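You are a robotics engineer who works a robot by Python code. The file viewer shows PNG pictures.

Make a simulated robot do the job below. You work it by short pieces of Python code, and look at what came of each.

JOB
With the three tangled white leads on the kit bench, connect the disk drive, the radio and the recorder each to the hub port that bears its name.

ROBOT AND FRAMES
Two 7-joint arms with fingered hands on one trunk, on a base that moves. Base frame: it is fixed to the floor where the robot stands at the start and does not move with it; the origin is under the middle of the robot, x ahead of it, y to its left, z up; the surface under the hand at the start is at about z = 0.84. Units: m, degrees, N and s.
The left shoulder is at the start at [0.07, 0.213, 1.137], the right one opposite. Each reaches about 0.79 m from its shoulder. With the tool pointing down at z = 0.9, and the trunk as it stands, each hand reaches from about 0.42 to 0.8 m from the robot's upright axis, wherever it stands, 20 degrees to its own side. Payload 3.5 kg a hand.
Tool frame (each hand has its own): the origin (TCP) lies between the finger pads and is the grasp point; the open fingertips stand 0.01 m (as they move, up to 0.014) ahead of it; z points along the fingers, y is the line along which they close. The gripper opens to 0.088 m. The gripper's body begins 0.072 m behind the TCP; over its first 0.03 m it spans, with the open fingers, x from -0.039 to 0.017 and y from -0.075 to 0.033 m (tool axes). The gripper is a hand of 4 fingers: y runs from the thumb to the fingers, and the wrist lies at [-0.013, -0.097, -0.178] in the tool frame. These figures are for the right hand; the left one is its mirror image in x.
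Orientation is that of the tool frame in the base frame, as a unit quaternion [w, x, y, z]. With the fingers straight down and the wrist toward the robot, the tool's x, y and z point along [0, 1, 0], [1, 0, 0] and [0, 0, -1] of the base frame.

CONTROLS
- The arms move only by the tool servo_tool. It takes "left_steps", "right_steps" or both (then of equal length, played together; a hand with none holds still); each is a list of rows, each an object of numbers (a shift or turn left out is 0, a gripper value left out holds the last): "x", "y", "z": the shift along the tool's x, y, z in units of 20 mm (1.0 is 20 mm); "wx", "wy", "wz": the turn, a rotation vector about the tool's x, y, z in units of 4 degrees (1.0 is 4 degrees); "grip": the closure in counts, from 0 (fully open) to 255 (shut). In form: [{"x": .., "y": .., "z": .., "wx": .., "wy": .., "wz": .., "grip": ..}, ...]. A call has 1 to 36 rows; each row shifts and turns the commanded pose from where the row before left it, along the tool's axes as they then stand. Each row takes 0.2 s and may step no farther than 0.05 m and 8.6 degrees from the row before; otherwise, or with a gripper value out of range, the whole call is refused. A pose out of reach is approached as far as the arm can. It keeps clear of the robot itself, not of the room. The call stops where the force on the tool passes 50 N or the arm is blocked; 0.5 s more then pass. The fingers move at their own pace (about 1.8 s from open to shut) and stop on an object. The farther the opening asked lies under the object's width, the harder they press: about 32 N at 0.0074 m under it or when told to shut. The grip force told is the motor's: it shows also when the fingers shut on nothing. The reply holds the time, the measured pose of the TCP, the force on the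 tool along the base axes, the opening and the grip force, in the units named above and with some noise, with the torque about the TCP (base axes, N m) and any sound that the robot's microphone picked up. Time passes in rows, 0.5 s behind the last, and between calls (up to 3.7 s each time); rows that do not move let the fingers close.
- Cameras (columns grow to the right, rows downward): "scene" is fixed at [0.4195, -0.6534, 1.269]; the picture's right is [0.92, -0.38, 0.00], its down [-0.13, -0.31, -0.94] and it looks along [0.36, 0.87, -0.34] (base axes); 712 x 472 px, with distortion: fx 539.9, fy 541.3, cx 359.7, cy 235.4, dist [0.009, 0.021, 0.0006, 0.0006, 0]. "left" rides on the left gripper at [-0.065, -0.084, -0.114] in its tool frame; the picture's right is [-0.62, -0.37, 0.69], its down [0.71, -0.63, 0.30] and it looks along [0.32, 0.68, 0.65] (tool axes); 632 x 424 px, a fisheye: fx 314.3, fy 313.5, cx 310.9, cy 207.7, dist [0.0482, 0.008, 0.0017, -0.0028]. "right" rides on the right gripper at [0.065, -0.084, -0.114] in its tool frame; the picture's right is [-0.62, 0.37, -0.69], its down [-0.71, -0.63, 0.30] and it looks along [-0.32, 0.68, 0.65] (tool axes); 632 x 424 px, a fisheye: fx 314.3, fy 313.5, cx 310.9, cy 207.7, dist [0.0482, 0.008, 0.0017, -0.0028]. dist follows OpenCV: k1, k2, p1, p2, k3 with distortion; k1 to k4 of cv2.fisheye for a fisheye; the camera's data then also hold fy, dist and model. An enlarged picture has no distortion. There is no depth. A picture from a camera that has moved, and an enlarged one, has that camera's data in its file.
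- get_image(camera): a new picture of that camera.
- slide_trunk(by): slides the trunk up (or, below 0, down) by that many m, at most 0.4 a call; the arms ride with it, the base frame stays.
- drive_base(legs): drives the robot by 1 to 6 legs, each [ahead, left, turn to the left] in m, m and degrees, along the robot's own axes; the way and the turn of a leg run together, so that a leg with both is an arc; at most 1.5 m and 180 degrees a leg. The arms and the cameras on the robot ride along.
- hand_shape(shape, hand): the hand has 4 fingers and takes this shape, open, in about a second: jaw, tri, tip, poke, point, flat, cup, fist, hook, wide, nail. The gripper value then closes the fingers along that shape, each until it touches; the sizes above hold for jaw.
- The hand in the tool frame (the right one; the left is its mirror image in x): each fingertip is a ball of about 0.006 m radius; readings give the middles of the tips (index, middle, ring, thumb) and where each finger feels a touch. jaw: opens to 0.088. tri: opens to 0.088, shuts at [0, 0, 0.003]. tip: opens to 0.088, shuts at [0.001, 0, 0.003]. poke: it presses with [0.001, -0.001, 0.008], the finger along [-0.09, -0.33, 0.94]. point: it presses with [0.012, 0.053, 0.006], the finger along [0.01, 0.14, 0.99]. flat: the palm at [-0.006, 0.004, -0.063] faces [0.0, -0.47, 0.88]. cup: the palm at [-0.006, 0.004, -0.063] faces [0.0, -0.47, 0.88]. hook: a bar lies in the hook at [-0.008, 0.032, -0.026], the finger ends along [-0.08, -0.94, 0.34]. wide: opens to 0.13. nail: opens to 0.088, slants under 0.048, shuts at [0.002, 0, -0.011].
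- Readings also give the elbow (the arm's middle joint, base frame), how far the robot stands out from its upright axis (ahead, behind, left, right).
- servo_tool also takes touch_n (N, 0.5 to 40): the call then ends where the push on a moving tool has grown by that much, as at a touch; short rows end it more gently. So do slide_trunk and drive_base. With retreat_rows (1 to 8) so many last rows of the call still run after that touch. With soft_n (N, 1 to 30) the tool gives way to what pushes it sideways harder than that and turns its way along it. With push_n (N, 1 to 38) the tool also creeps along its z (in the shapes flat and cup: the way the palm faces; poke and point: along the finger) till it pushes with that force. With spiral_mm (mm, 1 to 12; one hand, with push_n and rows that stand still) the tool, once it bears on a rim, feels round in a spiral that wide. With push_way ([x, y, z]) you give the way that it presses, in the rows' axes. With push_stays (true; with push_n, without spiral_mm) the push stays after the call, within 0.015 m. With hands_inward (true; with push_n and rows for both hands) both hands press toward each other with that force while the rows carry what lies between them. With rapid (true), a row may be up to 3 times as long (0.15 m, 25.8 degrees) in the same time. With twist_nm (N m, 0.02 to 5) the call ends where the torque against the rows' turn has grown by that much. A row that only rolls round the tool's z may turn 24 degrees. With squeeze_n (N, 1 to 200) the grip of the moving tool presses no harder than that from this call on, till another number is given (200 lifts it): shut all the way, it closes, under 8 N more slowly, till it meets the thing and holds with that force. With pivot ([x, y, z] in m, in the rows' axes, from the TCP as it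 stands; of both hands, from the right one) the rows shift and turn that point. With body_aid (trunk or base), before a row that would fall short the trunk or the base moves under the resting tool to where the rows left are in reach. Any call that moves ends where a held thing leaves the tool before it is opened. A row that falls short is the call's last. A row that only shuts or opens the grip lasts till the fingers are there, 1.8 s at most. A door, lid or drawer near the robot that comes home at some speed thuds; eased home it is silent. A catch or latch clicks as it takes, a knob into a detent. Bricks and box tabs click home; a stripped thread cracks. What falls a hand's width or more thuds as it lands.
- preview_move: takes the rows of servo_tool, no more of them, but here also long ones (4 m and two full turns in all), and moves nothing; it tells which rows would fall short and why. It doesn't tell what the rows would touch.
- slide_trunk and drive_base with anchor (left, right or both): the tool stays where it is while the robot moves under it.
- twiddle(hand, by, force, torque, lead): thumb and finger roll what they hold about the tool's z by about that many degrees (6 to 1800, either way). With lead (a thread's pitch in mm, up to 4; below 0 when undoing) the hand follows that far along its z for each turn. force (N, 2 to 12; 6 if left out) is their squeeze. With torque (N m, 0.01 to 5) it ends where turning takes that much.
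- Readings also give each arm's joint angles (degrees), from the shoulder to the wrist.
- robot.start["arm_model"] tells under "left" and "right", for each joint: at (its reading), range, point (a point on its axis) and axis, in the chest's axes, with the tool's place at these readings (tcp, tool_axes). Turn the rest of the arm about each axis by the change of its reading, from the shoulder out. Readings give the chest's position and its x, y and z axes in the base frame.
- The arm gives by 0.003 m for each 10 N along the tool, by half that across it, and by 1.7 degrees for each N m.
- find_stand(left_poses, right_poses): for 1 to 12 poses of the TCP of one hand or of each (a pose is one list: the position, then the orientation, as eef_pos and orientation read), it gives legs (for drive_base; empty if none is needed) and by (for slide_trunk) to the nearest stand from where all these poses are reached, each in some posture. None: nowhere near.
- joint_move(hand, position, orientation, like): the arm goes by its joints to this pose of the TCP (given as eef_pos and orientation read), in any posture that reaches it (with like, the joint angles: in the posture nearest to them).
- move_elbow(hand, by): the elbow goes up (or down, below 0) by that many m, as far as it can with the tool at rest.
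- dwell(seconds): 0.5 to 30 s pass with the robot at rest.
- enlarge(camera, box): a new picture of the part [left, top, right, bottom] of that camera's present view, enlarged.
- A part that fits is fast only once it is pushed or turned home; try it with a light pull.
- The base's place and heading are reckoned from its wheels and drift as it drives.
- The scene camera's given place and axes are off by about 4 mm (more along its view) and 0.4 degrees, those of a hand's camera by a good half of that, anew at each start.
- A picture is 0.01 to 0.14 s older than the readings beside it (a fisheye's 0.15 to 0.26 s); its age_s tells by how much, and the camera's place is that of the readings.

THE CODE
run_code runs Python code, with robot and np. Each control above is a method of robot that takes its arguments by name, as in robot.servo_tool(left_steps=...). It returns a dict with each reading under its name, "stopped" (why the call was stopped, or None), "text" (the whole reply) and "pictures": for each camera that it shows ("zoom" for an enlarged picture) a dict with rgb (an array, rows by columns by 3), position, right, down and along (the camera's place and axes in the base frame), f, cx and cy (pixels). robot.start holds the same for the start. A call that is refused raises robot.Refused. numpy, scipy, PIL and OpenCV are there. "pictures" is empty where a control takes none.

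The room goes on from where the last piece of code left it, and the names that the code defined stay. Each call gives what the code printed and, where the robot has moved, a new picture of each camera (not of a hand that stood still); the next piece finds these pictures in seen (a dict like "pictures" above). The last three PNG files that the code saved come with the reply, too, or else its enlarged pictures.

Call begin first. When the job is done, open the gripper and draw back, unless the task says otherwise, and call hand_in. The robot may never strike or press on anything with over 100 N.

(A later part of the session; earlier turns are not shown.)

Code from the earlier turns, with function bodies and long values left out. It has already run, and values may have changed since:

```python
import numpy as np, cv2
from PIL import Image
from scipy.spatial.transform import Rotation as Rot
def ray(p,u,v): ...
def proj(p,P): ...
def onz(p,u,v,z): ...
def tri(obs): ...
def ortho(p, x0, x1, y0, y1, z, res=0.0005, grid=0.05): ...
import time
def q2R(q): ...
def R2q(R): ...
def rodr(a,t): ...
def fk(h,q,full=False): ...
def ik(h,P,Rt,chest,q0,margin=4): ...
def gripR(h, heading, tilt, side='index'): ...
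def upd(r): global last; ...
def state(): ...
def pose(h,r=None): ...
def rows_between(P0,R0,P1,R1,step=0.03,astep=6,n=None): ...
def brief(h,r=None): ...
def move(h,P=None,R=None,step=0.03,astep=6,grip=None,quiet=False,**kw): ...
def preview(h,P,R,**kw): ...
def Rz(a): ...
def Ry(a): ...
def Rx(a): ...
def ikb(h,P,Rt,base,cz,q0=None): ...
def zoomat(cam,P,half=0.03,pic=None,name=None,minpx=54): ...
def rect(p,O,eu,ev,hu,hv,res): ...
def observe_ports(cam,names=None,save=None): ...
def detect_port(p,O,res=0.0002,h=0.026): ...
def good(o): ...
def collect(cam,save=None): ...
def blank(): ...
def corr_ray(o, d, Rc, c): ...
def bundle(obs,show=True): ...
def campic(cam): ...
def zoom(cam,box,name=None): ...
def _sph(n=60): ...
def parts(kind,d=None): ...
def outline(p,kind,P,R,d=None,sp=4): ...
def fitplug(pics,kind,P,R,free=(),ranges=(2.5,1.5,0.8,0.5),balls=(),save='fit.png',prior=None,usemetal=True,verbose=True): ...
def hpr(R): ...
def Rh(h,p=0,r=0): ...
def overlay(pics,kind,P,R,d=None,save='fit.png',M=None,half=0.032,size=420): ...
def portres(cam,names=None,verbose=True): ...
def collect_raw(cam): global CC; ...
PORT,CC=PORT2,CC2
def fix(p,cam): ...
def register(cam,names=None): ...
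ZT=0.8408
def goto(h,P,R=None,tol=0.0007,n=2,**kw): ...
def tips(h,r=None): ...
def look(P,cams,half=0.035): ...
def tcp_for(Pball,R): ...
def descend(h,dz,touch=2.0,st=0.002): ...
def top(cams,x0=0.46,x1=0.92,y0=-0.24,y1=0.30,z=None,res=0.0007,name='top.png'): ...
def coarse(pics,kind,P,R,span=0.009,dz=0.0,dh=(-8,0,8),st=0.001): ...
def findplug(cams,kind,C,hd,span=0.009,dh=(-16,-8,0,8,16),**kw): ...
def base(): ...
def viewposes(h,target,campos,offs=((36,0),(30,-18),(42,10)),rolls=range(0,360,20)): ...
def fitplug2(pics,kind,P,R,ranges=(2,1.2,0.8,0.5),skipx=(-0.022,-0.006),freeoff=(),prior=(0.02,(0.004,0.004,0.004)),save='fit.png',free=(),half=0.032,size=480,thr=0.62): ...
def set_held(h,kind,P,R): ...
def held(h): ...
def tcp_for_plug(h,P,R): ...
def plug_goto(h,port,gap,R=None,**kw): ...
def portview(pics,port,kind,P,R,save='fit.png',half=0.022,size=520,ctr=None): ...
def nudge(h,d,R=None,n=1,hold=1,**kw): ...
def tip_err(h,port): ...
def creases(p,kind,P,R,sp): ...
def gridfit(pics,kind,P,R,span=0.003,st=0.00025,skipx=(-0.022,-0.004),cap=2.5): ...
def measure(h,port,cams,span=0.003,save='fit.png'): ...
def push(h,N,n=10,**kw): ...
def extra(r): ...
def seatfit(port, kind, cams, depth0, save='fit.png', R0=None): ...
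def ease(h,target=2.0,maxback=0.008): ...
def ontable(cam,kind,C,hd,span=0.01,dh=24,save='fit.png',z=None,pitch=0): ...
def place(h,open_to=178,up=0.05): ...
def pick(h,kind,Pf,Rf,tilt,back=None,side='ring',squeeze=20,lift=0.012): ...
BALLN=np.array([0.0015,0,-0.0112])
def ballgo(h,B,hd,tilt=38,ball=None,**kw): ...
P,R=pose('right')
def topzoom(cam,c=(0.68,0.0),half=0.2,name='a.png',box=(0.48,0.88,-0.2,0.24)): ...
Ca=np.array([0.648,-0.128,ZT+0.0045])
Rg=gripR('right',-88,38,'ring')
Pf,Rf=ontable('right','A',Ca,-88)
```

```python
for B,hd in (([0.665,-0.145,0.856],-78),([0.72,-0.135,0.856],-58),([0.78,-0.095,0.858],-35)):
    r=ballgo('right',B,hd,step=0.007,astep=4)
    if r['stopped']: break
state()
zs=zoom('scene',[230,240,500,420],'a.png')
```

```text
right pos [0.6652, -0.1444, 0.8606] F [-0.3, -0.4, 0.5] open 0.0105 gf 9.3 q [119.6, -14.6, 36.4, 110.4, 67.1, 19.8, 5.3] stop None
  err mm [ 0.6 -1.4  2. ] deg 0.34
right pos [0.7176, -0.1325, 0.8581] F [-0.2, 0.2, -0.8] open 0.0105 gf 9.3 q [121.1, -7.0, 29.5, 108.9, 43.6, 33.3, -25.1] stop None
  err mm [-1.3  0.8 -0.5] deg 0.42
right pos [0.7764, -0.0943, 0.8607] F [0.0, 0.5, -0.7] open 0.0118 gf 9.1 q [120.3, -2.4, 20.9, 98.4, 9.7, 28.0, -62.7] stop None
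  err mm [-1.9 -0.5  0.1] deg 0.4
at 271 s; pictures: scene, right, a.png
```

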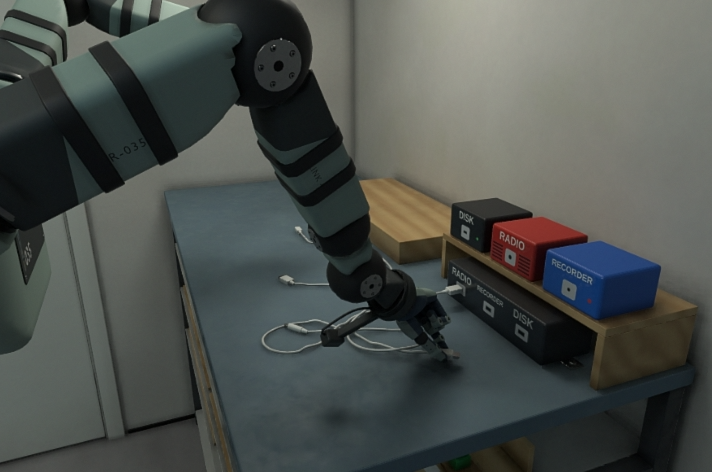

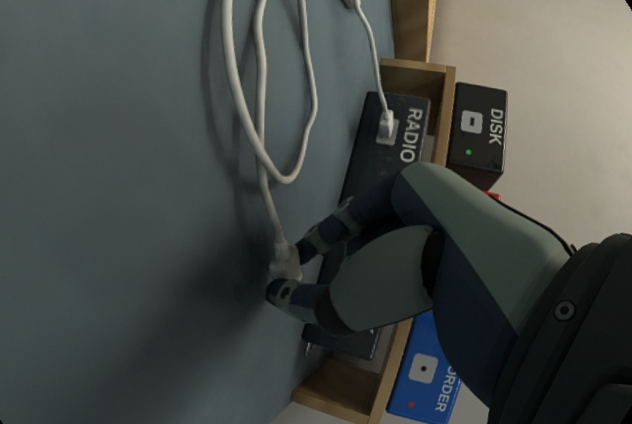

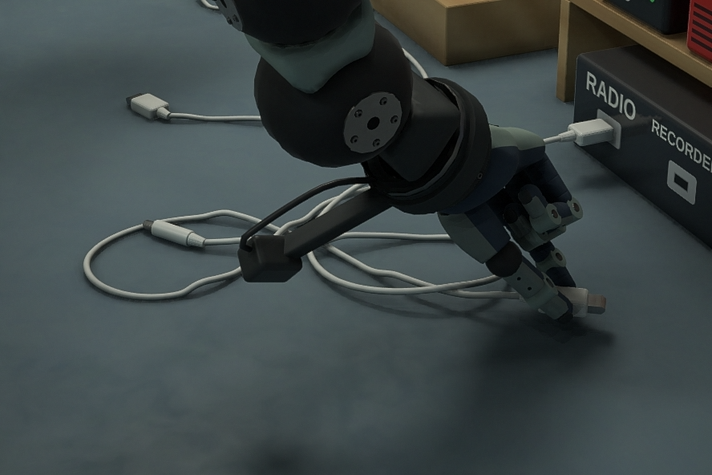

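```python
for B,hd in (([0.815,-0.055,0.87],-15),([0.841,-0.0313,0.873],0)):
    r=ballgo('right',B,hd,step=0.007,astep=4)
    if r['stopped']: break
vs=viewposes('left',[0.875,-0.031,0.871],[0.825,0.05,1.15],offs=((36,0),),rolls=range(0,360,15))
for i,v in enumerate(vs): print(i,v[0],np.round(v[2]),v[3:6],v[6])
```

```text
right pos [0.8161, -0.0538, 0.8728] F [0.7, -0.5, -0.2] open 0.0117 gf 9.1 q [116.8, -1.6, 15.4, 84.7, -12.1, 12.0, -82.7] stop None
  err mm [3.1 0.7 0.2] deg 0.17
right pos [0.8371, -0.0317, 0.8749] F [0.2, 0.3, 0.1] open 0.0115 gf 9.7 q [110.5, -1.1, 13.0, 69.8, -24.1, -3.2, -91.3] stop None
  err mm [-1.9 -0.4 -0.7] deg 0.48
0 [ 0.7616 -0.0096  1.0208] [118. -16.  30.  36.  63. -79.  96.] (36, 0, 45) [0.764  0.0374 1.2179]
1 [0.7591 0.0124 1.0139] [119. -12.  36.  41.  71. -67.  76.] (36, 0, 60) [0.7578 0.0505 1.213 ]
2 [0.7625 0.0346 1.0081] [120.  -7.  41.  49.  69. -57.  65.] (36, 0, 75) [0.7553 0.0648 1.2084]
3 [0.7717 0.0555 1.0037] [122.  -3.  40.  55.  63. -50.  54.] (36, 0, 90) [0.7567 0.0795 1.2044]
4 [0.786  0.0735 1.001 ] [122.  -1.  37.  57.  57. -46.  43.] (36, 0, 105) [0.762  0.0935 1.2013]
5 [0.8045 0.0876 1.0002] [122.   0.  34.  55.  51. -44.  30.] (36, 0, 120) [0.7708 0.1059 1.1993]
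6 [0.8258 0.0968 1.0014] [120.   0.  31.  52.  44. -43.  18.] (36, 0, 135) [0.7824 0.1158 1.1985]
7 [0.8485 0.1003 1.0044] [118.  -1.  27.  46.  36. -45.   7.] (36, 0, 150) [0.7961 0.1225 1.199 ]
at 275 s; pictures: scene, right
```

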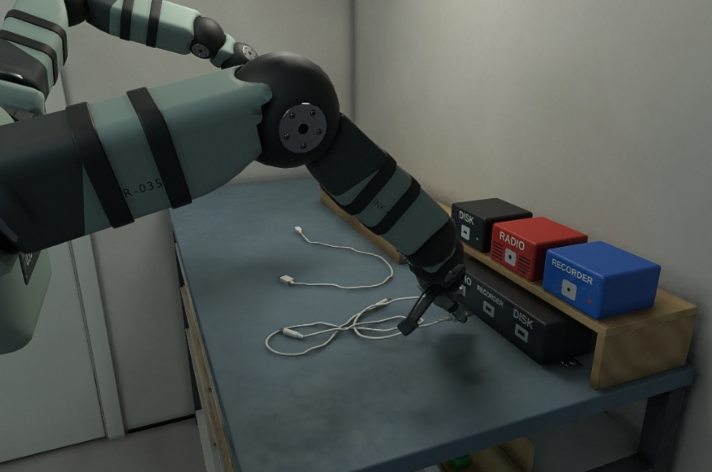

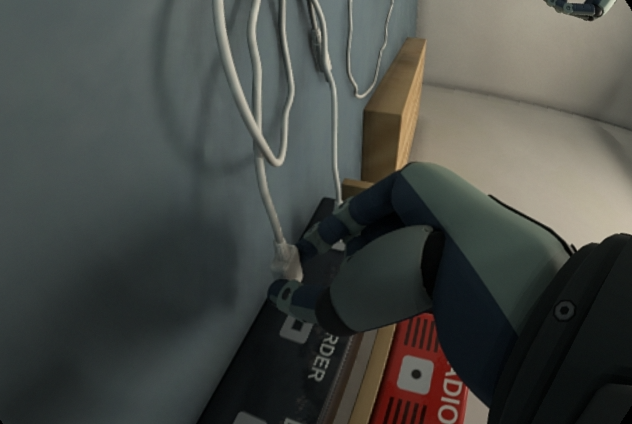

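```python
v=vs[4]; print(preview('left',v[0],v[1]))
move('left',v[0],v[1]); upd(robot.dwell(seconds=1)); register('left')
Ph,Rhd=held('right'); print(Ph,hpr(Rhd))
pics=look(Ph,['left','scene','right'],half=0.04)
overlay(pics,'A',Ph,Rhd,half=0.035,size=500)
```

```text
every row is in reach
left fingertips at the last pose, as now bent (base frame): [[0.789, 0.087, 0.989], [0.778, 0.095, 1.036], [0.764, 0.101, 1.041], [0.777, 0.058, 1.009]]
left pos [0.787, 0.072, 1.0031] F [0.5, -0.3, 0.5] open 0.025 gf 0.0 q [125.3, 0.1, 36.3, 61.2, 54.4, -45.9, 45.6] stop None
  err mm [ 1.  -1.5  2.1] deg 0.21
reg left ['DISK', 'RADIO'] [-0.95  0.51  0.19] [-0.06 -0.09 -0.02] max res 0.04
[ 0.8529 -0.033   0.8688] [-0.0541  0.0525 -0.3956]
at 280 s; pictures: scene, left, fit.png
```

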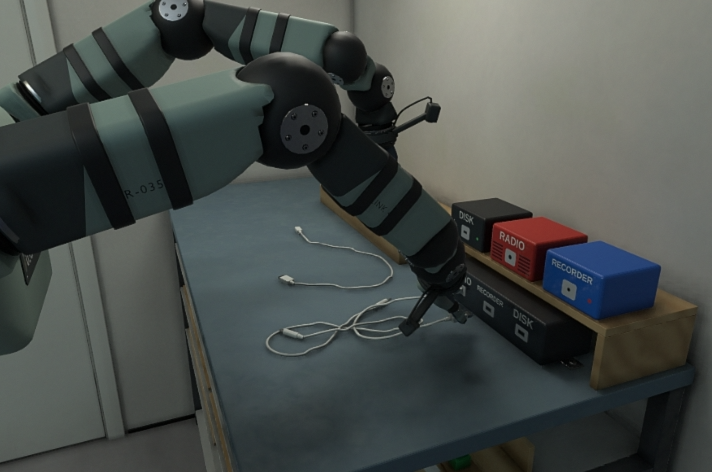

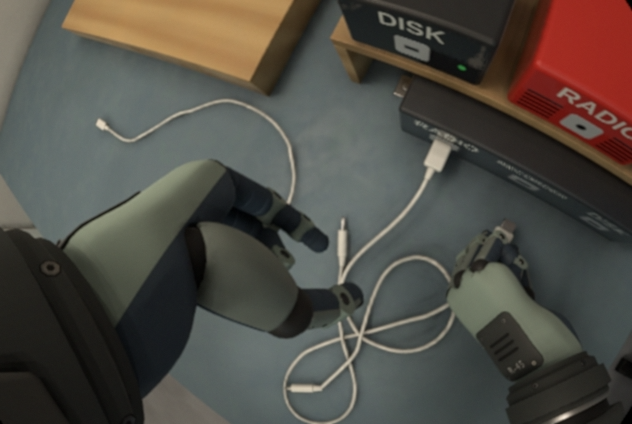

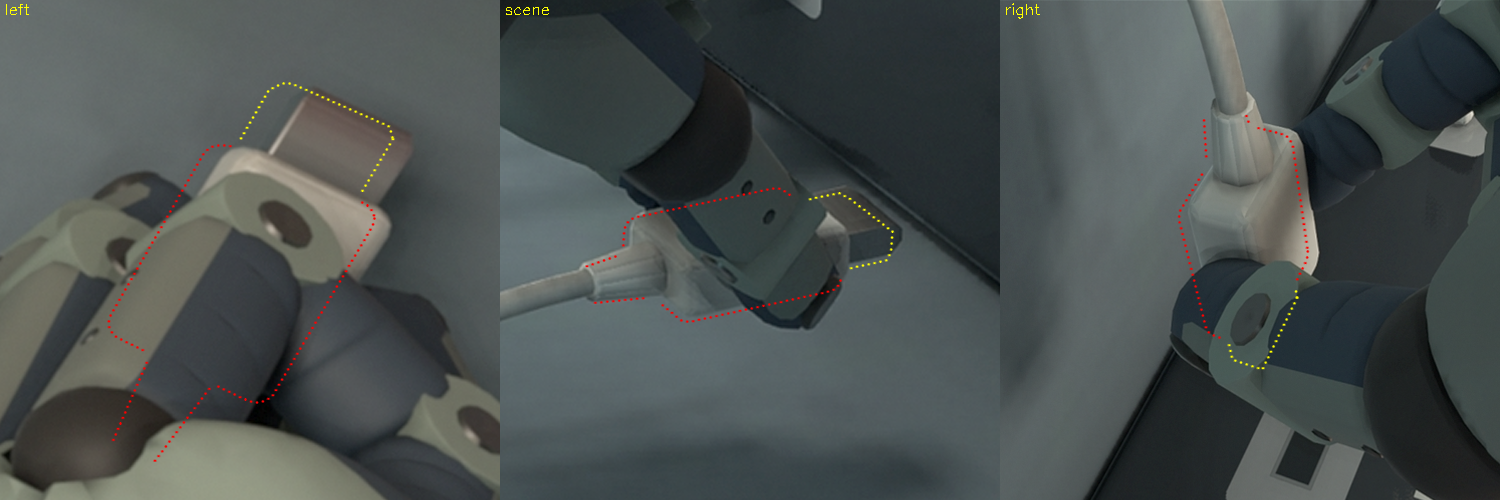

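```python
def prep(p,P):
    sc=p['f']/np.linalg.norm(P-p['position'])/1000
    im=cv2.GaussianBlur((p['rgb']/255.).astype(np.float32)**0.7*255,(0,0),max(1,0.18*sc))
    return sc,cv2.Sobel(im,-1,1,0,ksize=3)/8*sc*0.2,cv2.Sobel(im,-1,0,1,ksize=3)/8*sc*0.2
def vscore(p,pp,kind,P,R,off,skipx=(-0.022,-0.004),cap=2.5,metal=True):
    sc,gx,gy=pp; ps=parts(kind); pts=[]
    for k,a,b,t,q,n in outline(p,kind,P,R,sp=0.5*sc)[0]:
        X=ps[k][a]*(1-t)+ps[k][b]*t
        if (k==0 and skipx[0]<X[0]<skipx[1]) or (k==2 and not metal): continue
        pts.append((q,n,1.0 if k==2 else 0.6))
    if metal: pts+=[(q,n,1.0) for q,n in creases(p,kind,P,R,0.5*sc)]
    q=np.array([a[0] for a in pts]); n=np.array([a[1] for a in pts]); w=np.array([a[2] for a in pts])
    xy=(q[None]+off[:,None]).astype(np.float32)
    GX=cv2.remap(gx,xy[...,0],xy[...,1],cv2.INTER_LINEAR); GY=cv2.remap(gy,xy[...,0],xy[...,1],cv2.INTER_LINEAR)
    gn=np.abs(GX*n[None,:,0,None]+GY*n[None,:,1,None]).mean(2); gt=np.abs(-GX*n[None,:,1,None]+GY*n[None,:,0,None]).mean(2)
    return (np.tanh(np.maximum(gn-2*gt,0)/cap)*w).sum(1)/w.sum()
def fullfit(pics,kind,P,R,own=None,save='fit.png',**kw):
    main=[p for p in pics if p['cam']!=own]; ow=[p for p in pics if p['cam']==own]
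    P,s=gridfit(main,kind,P,R,span=0.004,st=0.0003)
    pp=[prep(p,P) for p in main]; po=[prep(p,P) for p in ow]
    g=np.arange(-0.001,0.00101,0.0002); D=np.array(np.meshgrid(g,g,g,indexing='ij')).reshape(3,-1).T
    g2=np.arange(-3,3.01,0.2); D2=np.array(np.meshgrid(g2,g2,indexing='ij')).reshape(2,-1).T
    def sco(P,R):
        t=sum(vscore(p,q,kind,P,R,proj(p,P+D)-proj(p,P),**kw) for p,q in zip(main,pp)); j=int(np.argmax(t)); s=t[j]; o=None
        for p,q in zip(ow,po):
            t=vscore(p,q,kind,P,R,D2*q[0],metal=False,skipx=(-0.008,1)); jj=int(np.argmax(t)); s+=t[jj]; o=D2[jj]*q[0]-(proj(p,P+D[j])-proj(p,P))[0]
        return s,P+D[j],o
    best,P,o=sco(P,R)
    for stp in (3,1.5,0.7):
        for it in range(4):
            ch=False
            for ax in ((2,1,0) if kind in 'AC' else (2,1)):
                for sg in (1,-1):
                    Rn=R@Rot.from_rotvec(np.eye(3)[ax]*np.radians(stp*sg)).as_matrix(); s,Pn,on=sco(P,Rn)
                    if s>best: best,P,R,o,ch=s,Pn,Rn,on,True
            if not ch: break
    ow=[dict(p,cx=p['cx']+o[0],cy=p['cy']+o[1]) for p in ow]
    print('P',P,'hpr',np.round(hpr(R),1),'score',round(float(best)/len(pics),2))
    if save: overlay(main+ow,kind,P,R,save=save,size=500)
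    return P,R
t0=time.time(); Ph,Rhd=fullfit(pics,'A',Ph,Rhd,own='right'); print(time.time()-t0)
```

```text
P [ 0.8533 -0.0344  0.8707] hpr [-3.   3.1  0.3] score 0.59
8.273579120635986
at 280 s; pictures: fit.png
```

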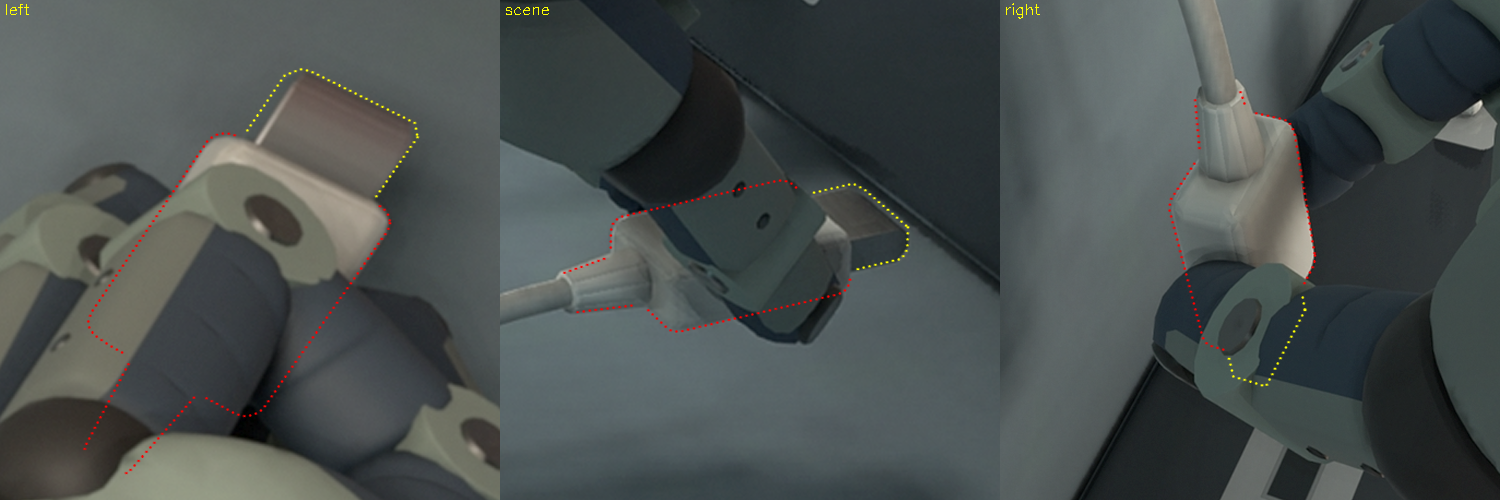

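```python
set_held('right','A',Ph,Rhd)
plug_goto('right','hREC',0.0045,step=0.005,n=0); upd(robot.dwell(seconds=0.8))
e=measure('right','hREC',['left','scene'],span=0.004)
```

```text
right pos [0.8694, -0.0283, 0.8754] F [-0.1, -0.2, -0.8] open 0.0116 gf 8.3 q [102.3, -1.5, 14.6, 50.2, -25.9, -18.7, -88.1] stop None
  err mm [ 1.3  1.6 -0.2] deg 0.61
Traceback (most recent call last):
  File "code80", line 4, in <module>
    e=measure('right','hREC',['left','scene'],span=0.004)
  File "code47", line 32, in measure
    P,s=gridfit(pics,k,P,R,span=span); P,s=gridfit(pics,k,P,R,span=0.0004,st=0.0001); set_held(h,k,P,R)
        ~~~~~~~^^^^^^^^^^^^^^^^^^^^^^
  File "code47", line 25, in gridfit
    GX=cv2.remap(gx,xy[...,0],xy[...,1],cv2.INTER_LINEAR); GY=cv2.remap(gy,xy[...,0],xy[...,1],cv2.INTER_LINEAR)
cv2.error: OpenCV(4.12.0) /io/opencv/modules/imgproc/src/imgwarp.cpp:1713: error: (-215:Assertion failed) dst.cols < SHRT_MAX && dst.rows < SHRT_MAX && src.cols < SHRT_MAX && src.rows < SHRT_MAX in function 'remap'
at 284 s; pictures: scene, right, 695_zoom.png, 697_zoom.png
```

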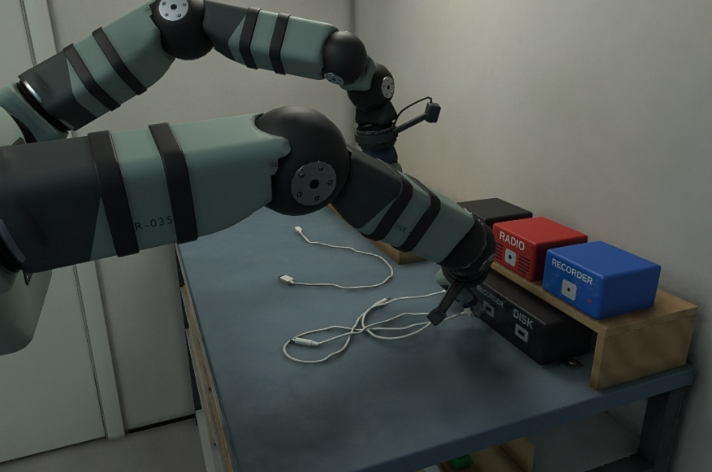

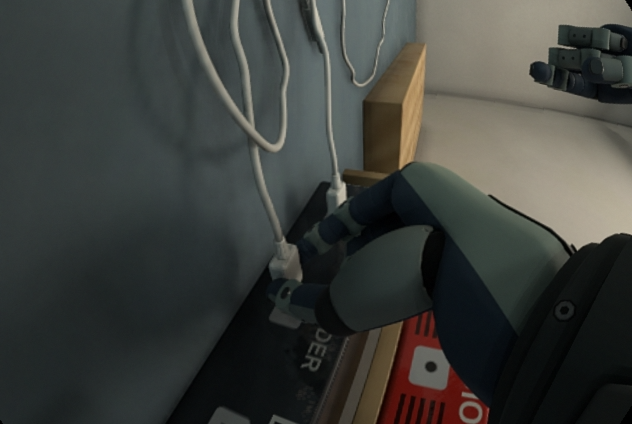

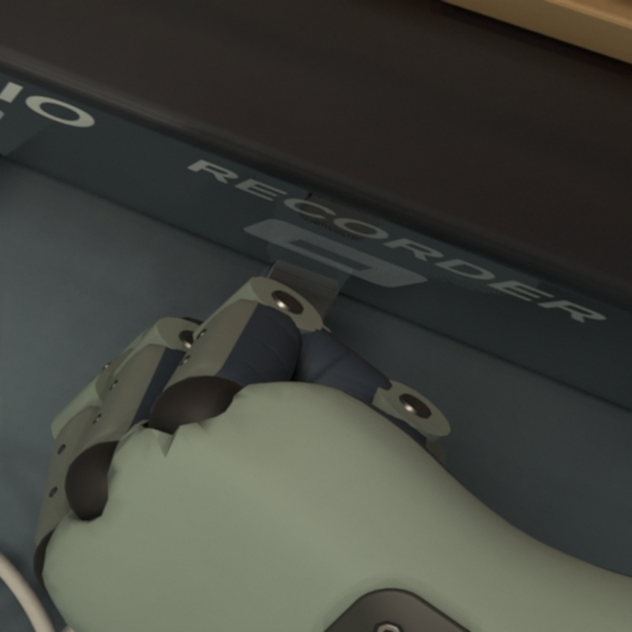

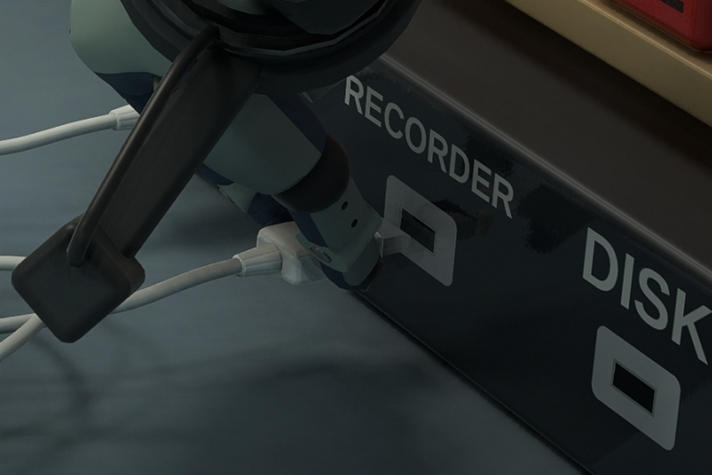

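```python
e=measure('right','hREC',['left','scene'],span=0.003)
```

```text
tip err mm [-4.44  2.18 -0.24] hpr [-0.2 -0.   0.3] score 0.3
at 284 s; pictures: fit.png
```

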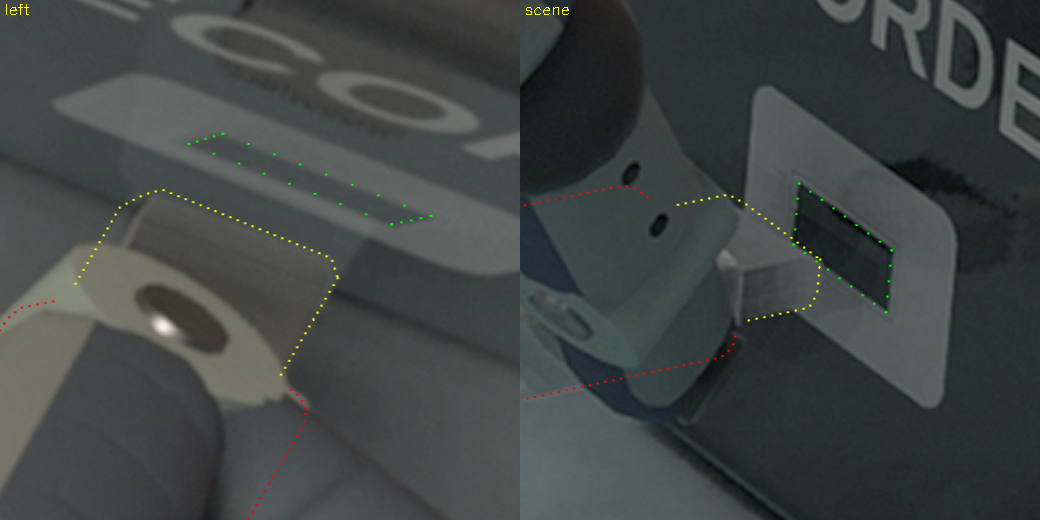

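```python
def servo_in(h,port,cams,e,gap=0.0018,tol=0.0005,n=5,gain=0.85):
    for i in range(n):
        if max(abs(e[1]),abs(e[2]))<tol and e[0]>-gap-0.001: break
        nudge(h,[np.clip((-gap-e[0])*0.6,-0.001,0.002),-e[1]*gain,-e[2]*gain],hold=2); upd(robot.dwell(seconds=0.5))
        e=measure(h,port,cams,span=0.002)
    return e
e=servo_in('right','hREC',['left','scene'],e)
```

```text
moved mm [ 1.1 -3.2  1.1] asked [ 1.6 -1.8  0.2] F [0.4, 0.7, -0.6] chest z 1.1351 
  tip err mm [-2.46 -0.11  0.6 ] hpr [-0.4 -0.2  0.4] score 0.35
  moved mm [1.4 1.3 0.1] asked [ 0.4  0.1 -0.5] F [0.3, 0.4, 0.3] chest z 1.1351 
  tip err mm [-1.46  0.98  0.2 ] hpr [-0.3 -0.2  0.4] score 0.34
  moved mm [ 0.  -0.3 -0.6] asked [-0.2 -0.8 -0.2] F [-1.0, 0.5, -0.7] chest z 1.1351 
  tip err mm [-2.34 -0.21  0.41] hpr [-0.4 -0.   0.4] score 0.34
at 287 s; pictures: scene, fit.png
```

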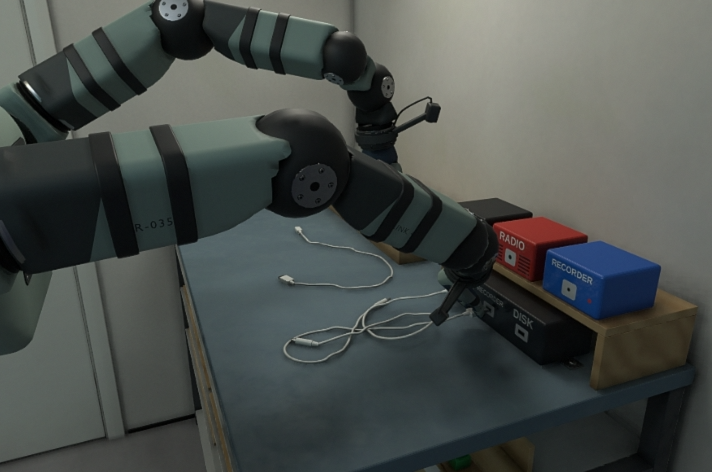

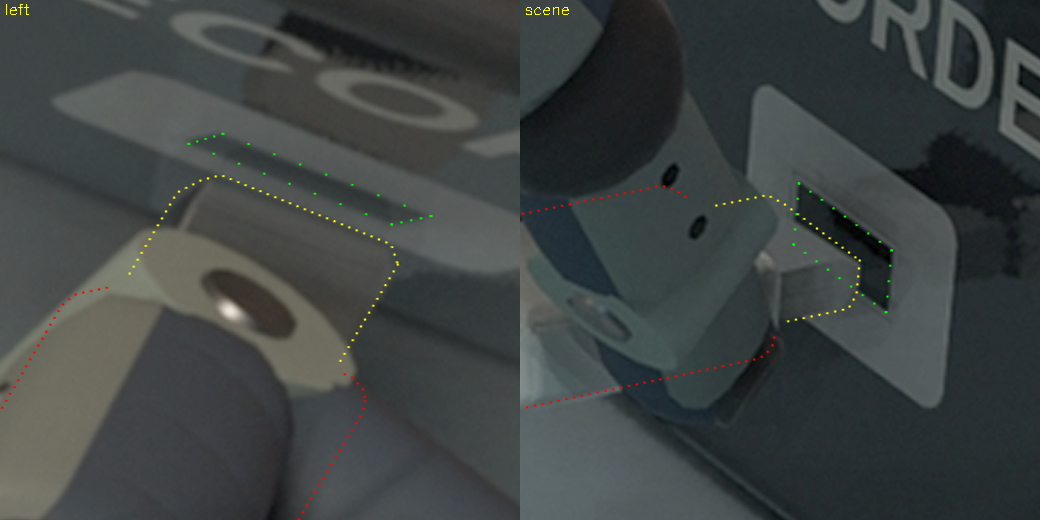

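```python
r=nudge('right',[0.006,0,-0.0003],n=6,touch_n=3); upd(robot.dwell(seconds=0.6)); brief('right'); print(tip_err('right','hREC'))
pics=look(PORT['hREC']-[0.012,0,0],['left','scene'],half=0.04)
portview(pics,'hREC','A',None,None)
```

```text
moved mm [ 4.  -0.4  0.6] asked [ 6.   0.  -0.3] F [-0.7, -1.1, -0.3] chest z 1.1351 stopped in row 7 (right hand): the force on the tool changed by as much as was asked; the commanded pose now lies on the row's line, as far along as the tool got
right pos [0.8759, -0.0306, 0.8762] F [0.2, -0.4, -0.8] open 0.0131 gf 8.5 q [100.5, -1.4, 15.0, 46.3, -26.0, -20.8, -87.8] stop None
[ 0.0022 -0.0004  0.0011]
at 290 s; pictures: scene, right, fit.png
```

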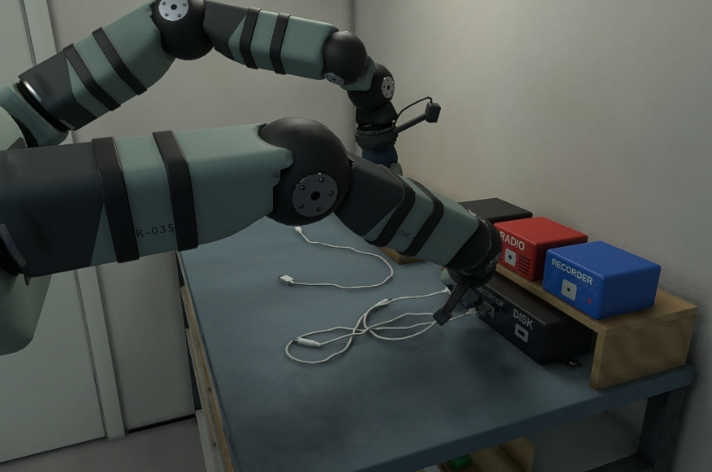

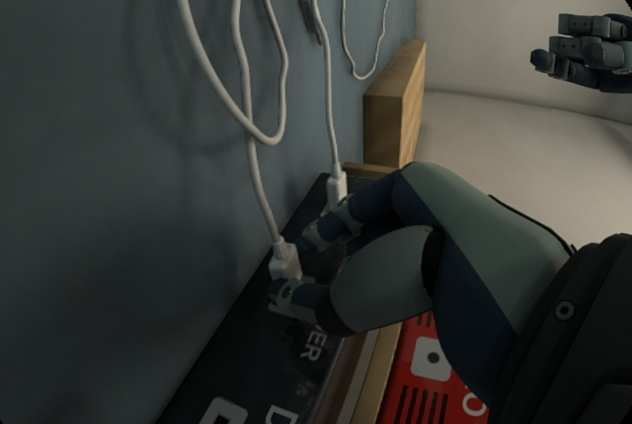

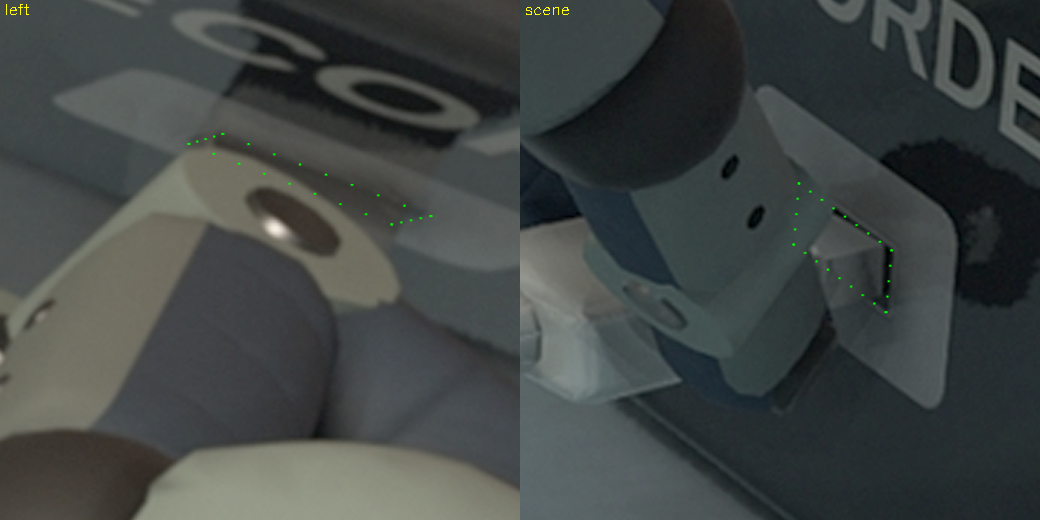

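```python
r=push('right',8,n=6,squeeze_n=30); print(last.get('right_touch'))
r=push('right',16,n=10); print(last.get('right_touch'),tip_err('right','hREC'))
pl=look(PORT['hREC']-[0.02,0,0],['right','scene','left'],half=0.045)
portview(pl,'hREC','A',PORT['hREC']+[0.0005,0,0],np.eye(3),save='a.png',half=0.03,ctr=PORT['hREC']-[0.018,0,0],size=480)
```

```text
moved mm [ 3.2 -0.6 -0.9]
right pos [0.8791, -0.0312, 0.8753] F [-7.2, -1.0, 1.7] open 0.0101 gf 30.2 q [98.4, -1.7, 15.8, 42.0, -25.9, -23.6, -87.3] stop None
[[0.0006, 0.0079, 0.003], None, None, [0.0018, -0.0091, 0.0023]]
  moved mm [7.9 0.4 0.9]
right pos [0.887, -0.0308, 0.8762] F [-14.2, -2.6, 1.5] open 0.0105 gf 30.1 q [94.8, -2.2, 17.3, 34.5, -25.5, -28.1, -86.9] stop None
  > heard: snap
[[0.0002, 0.0075, 0.0035], None, None, [0.002, -0.0088, 0.0019]] [ 0.0132 -0.0004  0.0009]
at 294 s; pictures: scene, right, a.png
```

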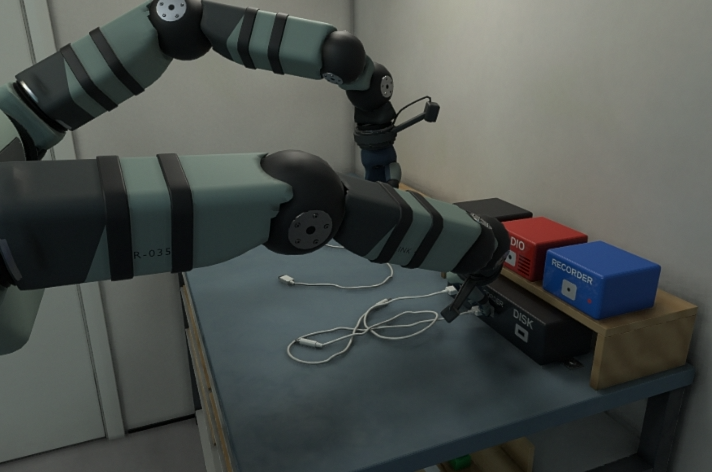

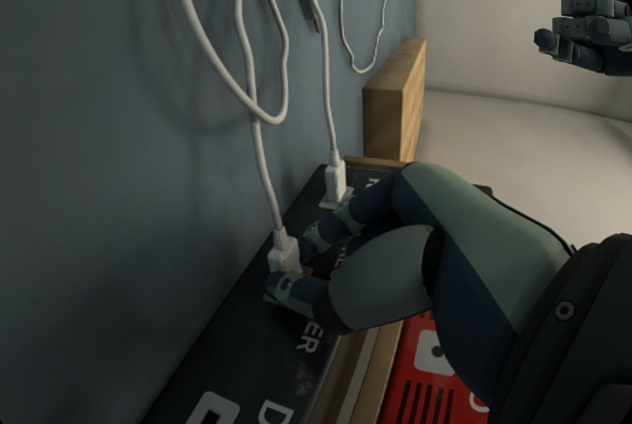

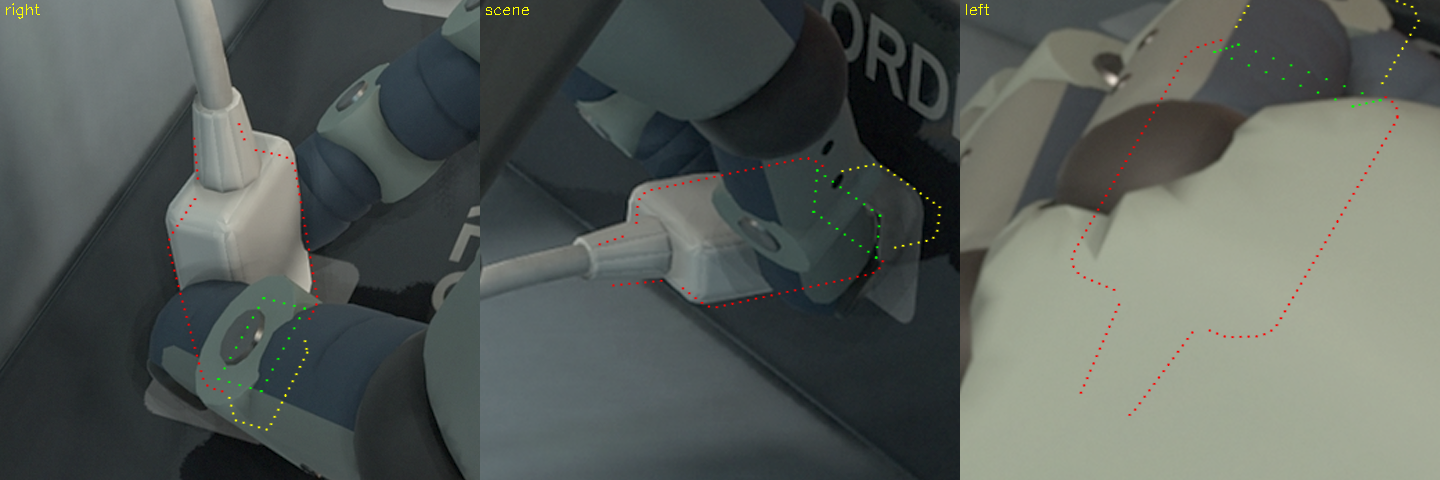

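```python
r=push('right',1,n=8)
def letgo(h,g=165):
    upd(robot.servo_tool(**{h+'_steps':[{'grip':g},{}]})); brief(h); extra(last)
    s=1 if h=='left' else -1
    P,R=pose(h); move(h,P+[-0.012,0,0.025],step=0.006,quiet=True); extra(last); move(h,P+[-0.07,0.03*s,0.09],step=0.02); extra(last); upd(robot.dwell(seconds=0.5))
letgo('right')
move('right',[0.72,-0.2,1.06],gripR('right',-50,10,'ring')); upd(robot.dwell(seconds=0.5))
Ps,Rs=seatfit('hREC','A',['left','scene'],0)
```

```text
moved mm [-4.3 -0.2 -1. ]
right pos [0.8827, -0.031, 0.8752] F [-2.0, -1.5, -0.3] open 0.01 gf 30.0 q [97.8, -1.8, 15.7, 40.8, -25.9, -23.8, -87.1] stop None
right pos [0.8823, -0.0307, 0.875] F [0.0, 0.1, -0.2] open 0.0328 gf 0.0 q [98.0, -1.8, 15.6, 41.2, -26.0, -23.6, -87.1] stop None
right pos [0.8128, -0.0645, 0.9649] F [0.6, 0.2, -0.6] open 0.0328 gf 0.1 q [126.4, 3.0, 9.8, 80.6, -29.4, -12.2, -88.6] stop None
  err mm [ 0.5 -3.8 -0.1] deg 0.0
right pos [0.7229, -0.2021, 1.0617] F [0.8, -0.3, 0.6] open 0.0328 gf 0.0 q [157.4, 12.8, 5.8, 105.5, -4.6, -18.7, -44.2] stop None
  err mm [ 2.9 -2.1  1.7] deg 0.18
hREC gap mm -0.3 heading -3.0 pitch 0.0 score 0.8
at 305 s; pictures: scene, right, fit.png
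```

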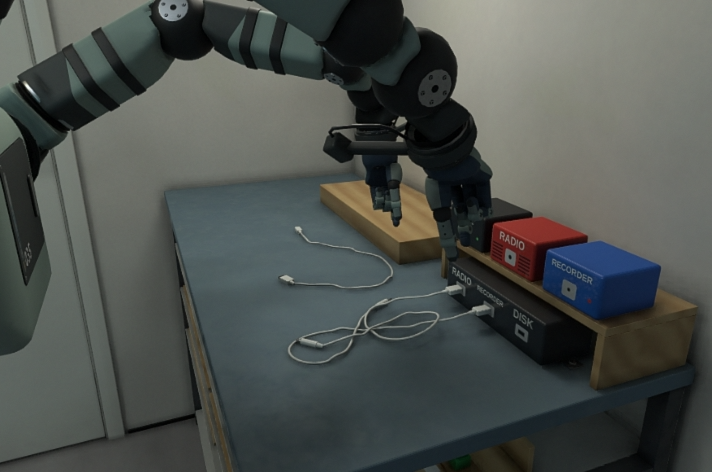

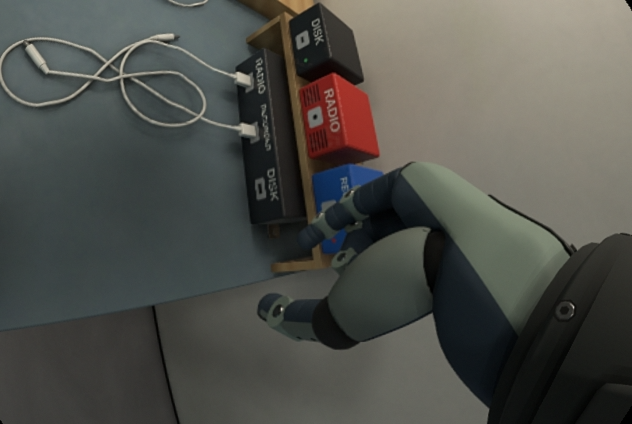

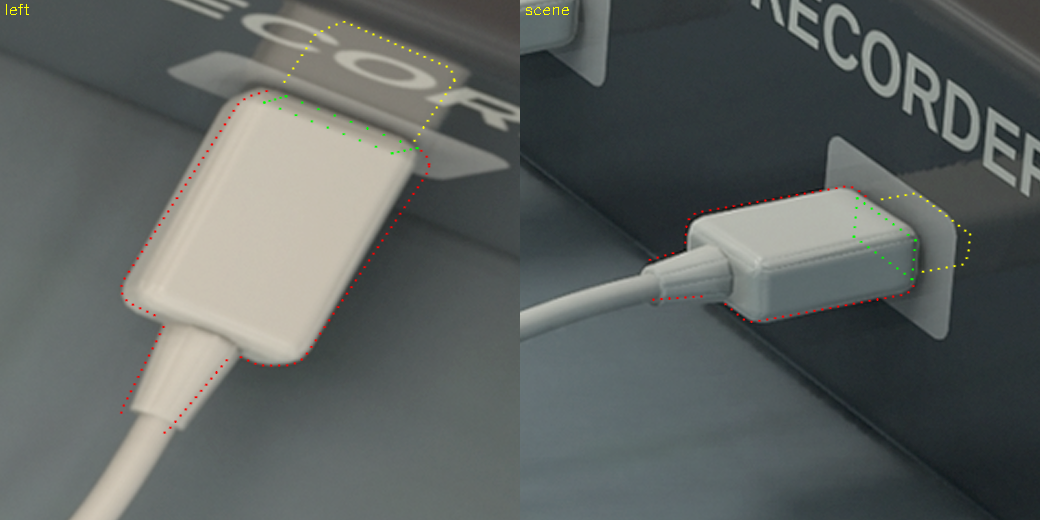

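```python
move('left',[0.70,0.28,1.06],gripR('left',70,0,'ring'))
move('right',[0.70,-0.08,1.04],Ry(18)@gripR('right',-90,0,'ring')); upd(robot.dwell(seconds=0.6))
topzoom('right',c=(0.72,0.03),box=(0.52,0.9,-0.16,0.22))
zoom('scene',[275,265,495,385],'b.png')
```

```text
left pos [0.7006, 0.2802, 1.0594] F [0.4, 0.4, 0.2] open 0.025 gf 0.1 q [162.3, 37.8, 9.2, 105.2, 20.3, -21.7, -48.3] stop None
  err mm [ 0.6  0.2 -0.6] deg 0.26
right pos [0.698, -0.076, 1.039] F [-0.6, -1.0, 0.4] open 0.0328 gf 0.0 q [149.4, -6.5, 23.5, 91.7, 17.8, -38.4, 8.8] stop None
  err mm [-2.  4. -1.] deg 0.4
at 312 s; pictures: scene, right, left, a.png, b.png
```

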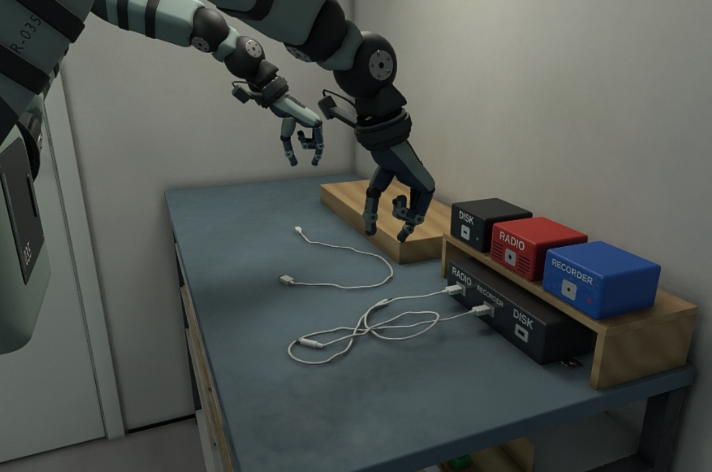

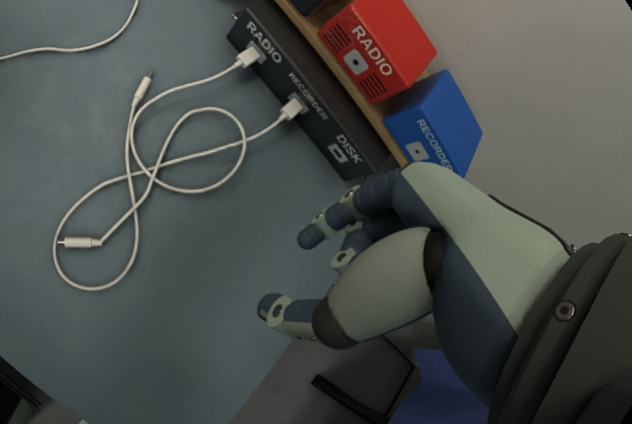

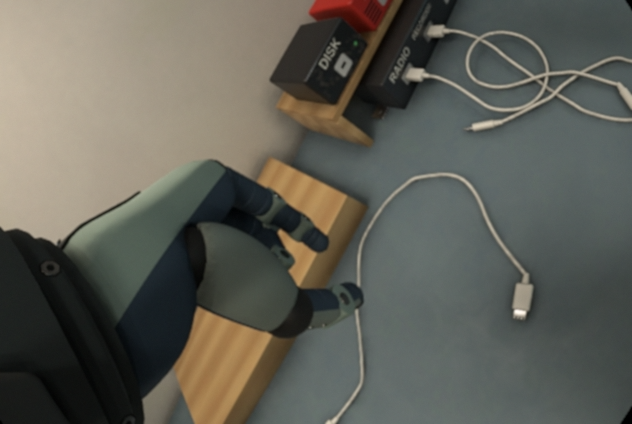

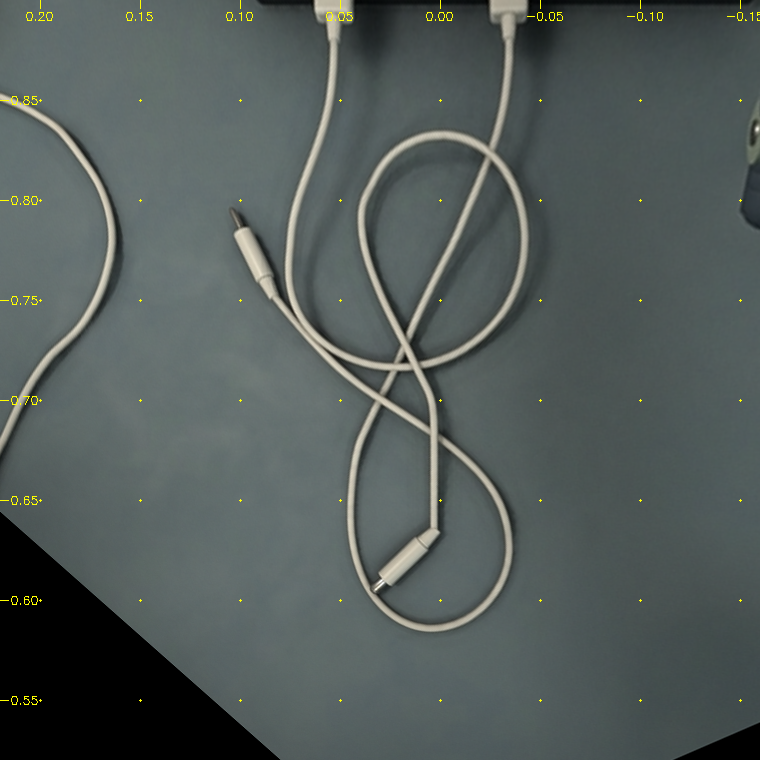

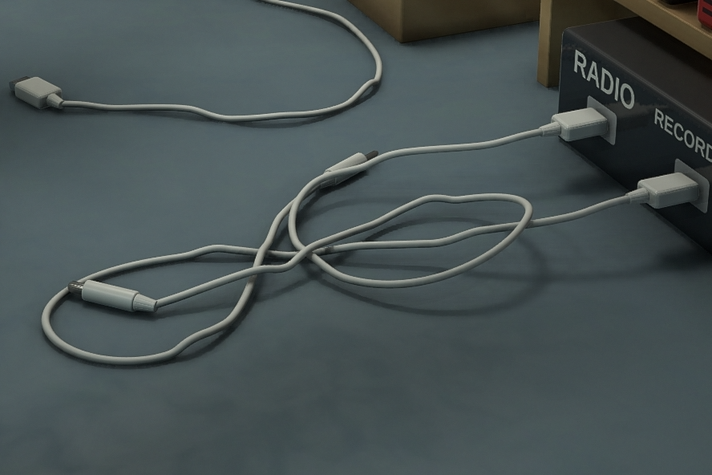

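```python
upd(robot.hand_shape(shape='nail',hand='right')); upd(robot.hand_shape(shape='nail',hand='left'))
upd(robot.servo_tool(right_steps=[{'grip':192},{}],left_steps=[{'grip':197},{}]))
Cb=np.array([0.617,0.019,ZT+0.006]); Rg=gripR('right',138,-5,'index')
print(preview('right',Cb-Rg@BALLN,Rg))
for B,hd in (([0.78,-0.17,1.08],70),([0.68,0.02,0.85],40)):
    R_=gripR('right',hd,-5,'index'); print(ikb('right',np.array(B)-R_@BALLN,R_,base(),1.137,np.array(last['right_joint angles'])))
goto('right',Cb+[0,0,0.055]-Rg@BALLN,Rg); state()
Pf,Rf=ontable('right','B',Cb,138)
pics=look(Pf-Rf[:,0]*0.012,['right','scene'],half=0.045)
Pf_,Rf_,dB=fitplug(pics,'B',Pf,Rf,free=('L','W'),ranges=(1.8,1.2,0.8,0.5),usemetal=False,save='a.png')
```

```text
every row is in reach
right fingertips at the last pose, as now bent (base frame): [[0.629, 0.032, 0.846], [0.621, 0.012, 0.876], [0.628, 0.001, 0.884], [0.606, 0.006, 0.847]]
(array([146.0918,  -9.3663,  12.8403,  84.6871,  27.1215, -28.3036,
        14.2661]), np.float64(9.768717836310787e-07), np.float64(0.0018596927748255466))
(array([101.7628, -19.    ,  57.8015,  67.3137,  80.    ,  -0.1298,
        41.5781]), np.float64(0.004832707093081003), np.float64(10.131510223626627))
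right pos [0.6179, 0.0175, 0.8911] F [0.4, -0.5, -0.3] open 0.023 gf 0.1 q [137.6, -10.5, 29.4, 116.9, 2.5, 15.5, -25.1] stop None
  err mm [-0.9  0.2  0.3] deg 0.2
centre [0.6192 0.0215 0.8463] heading 132.0 score 0.5
P [0.6106 0.0307 0.8447] hpr [133.2  -1.   -6.6] {'L': np.float64(26.52), 'W': np.float64(9.44)} n [98, 78] med 0.048
at 320 s; pictures: scene, right, left, fit.png, a.png
```

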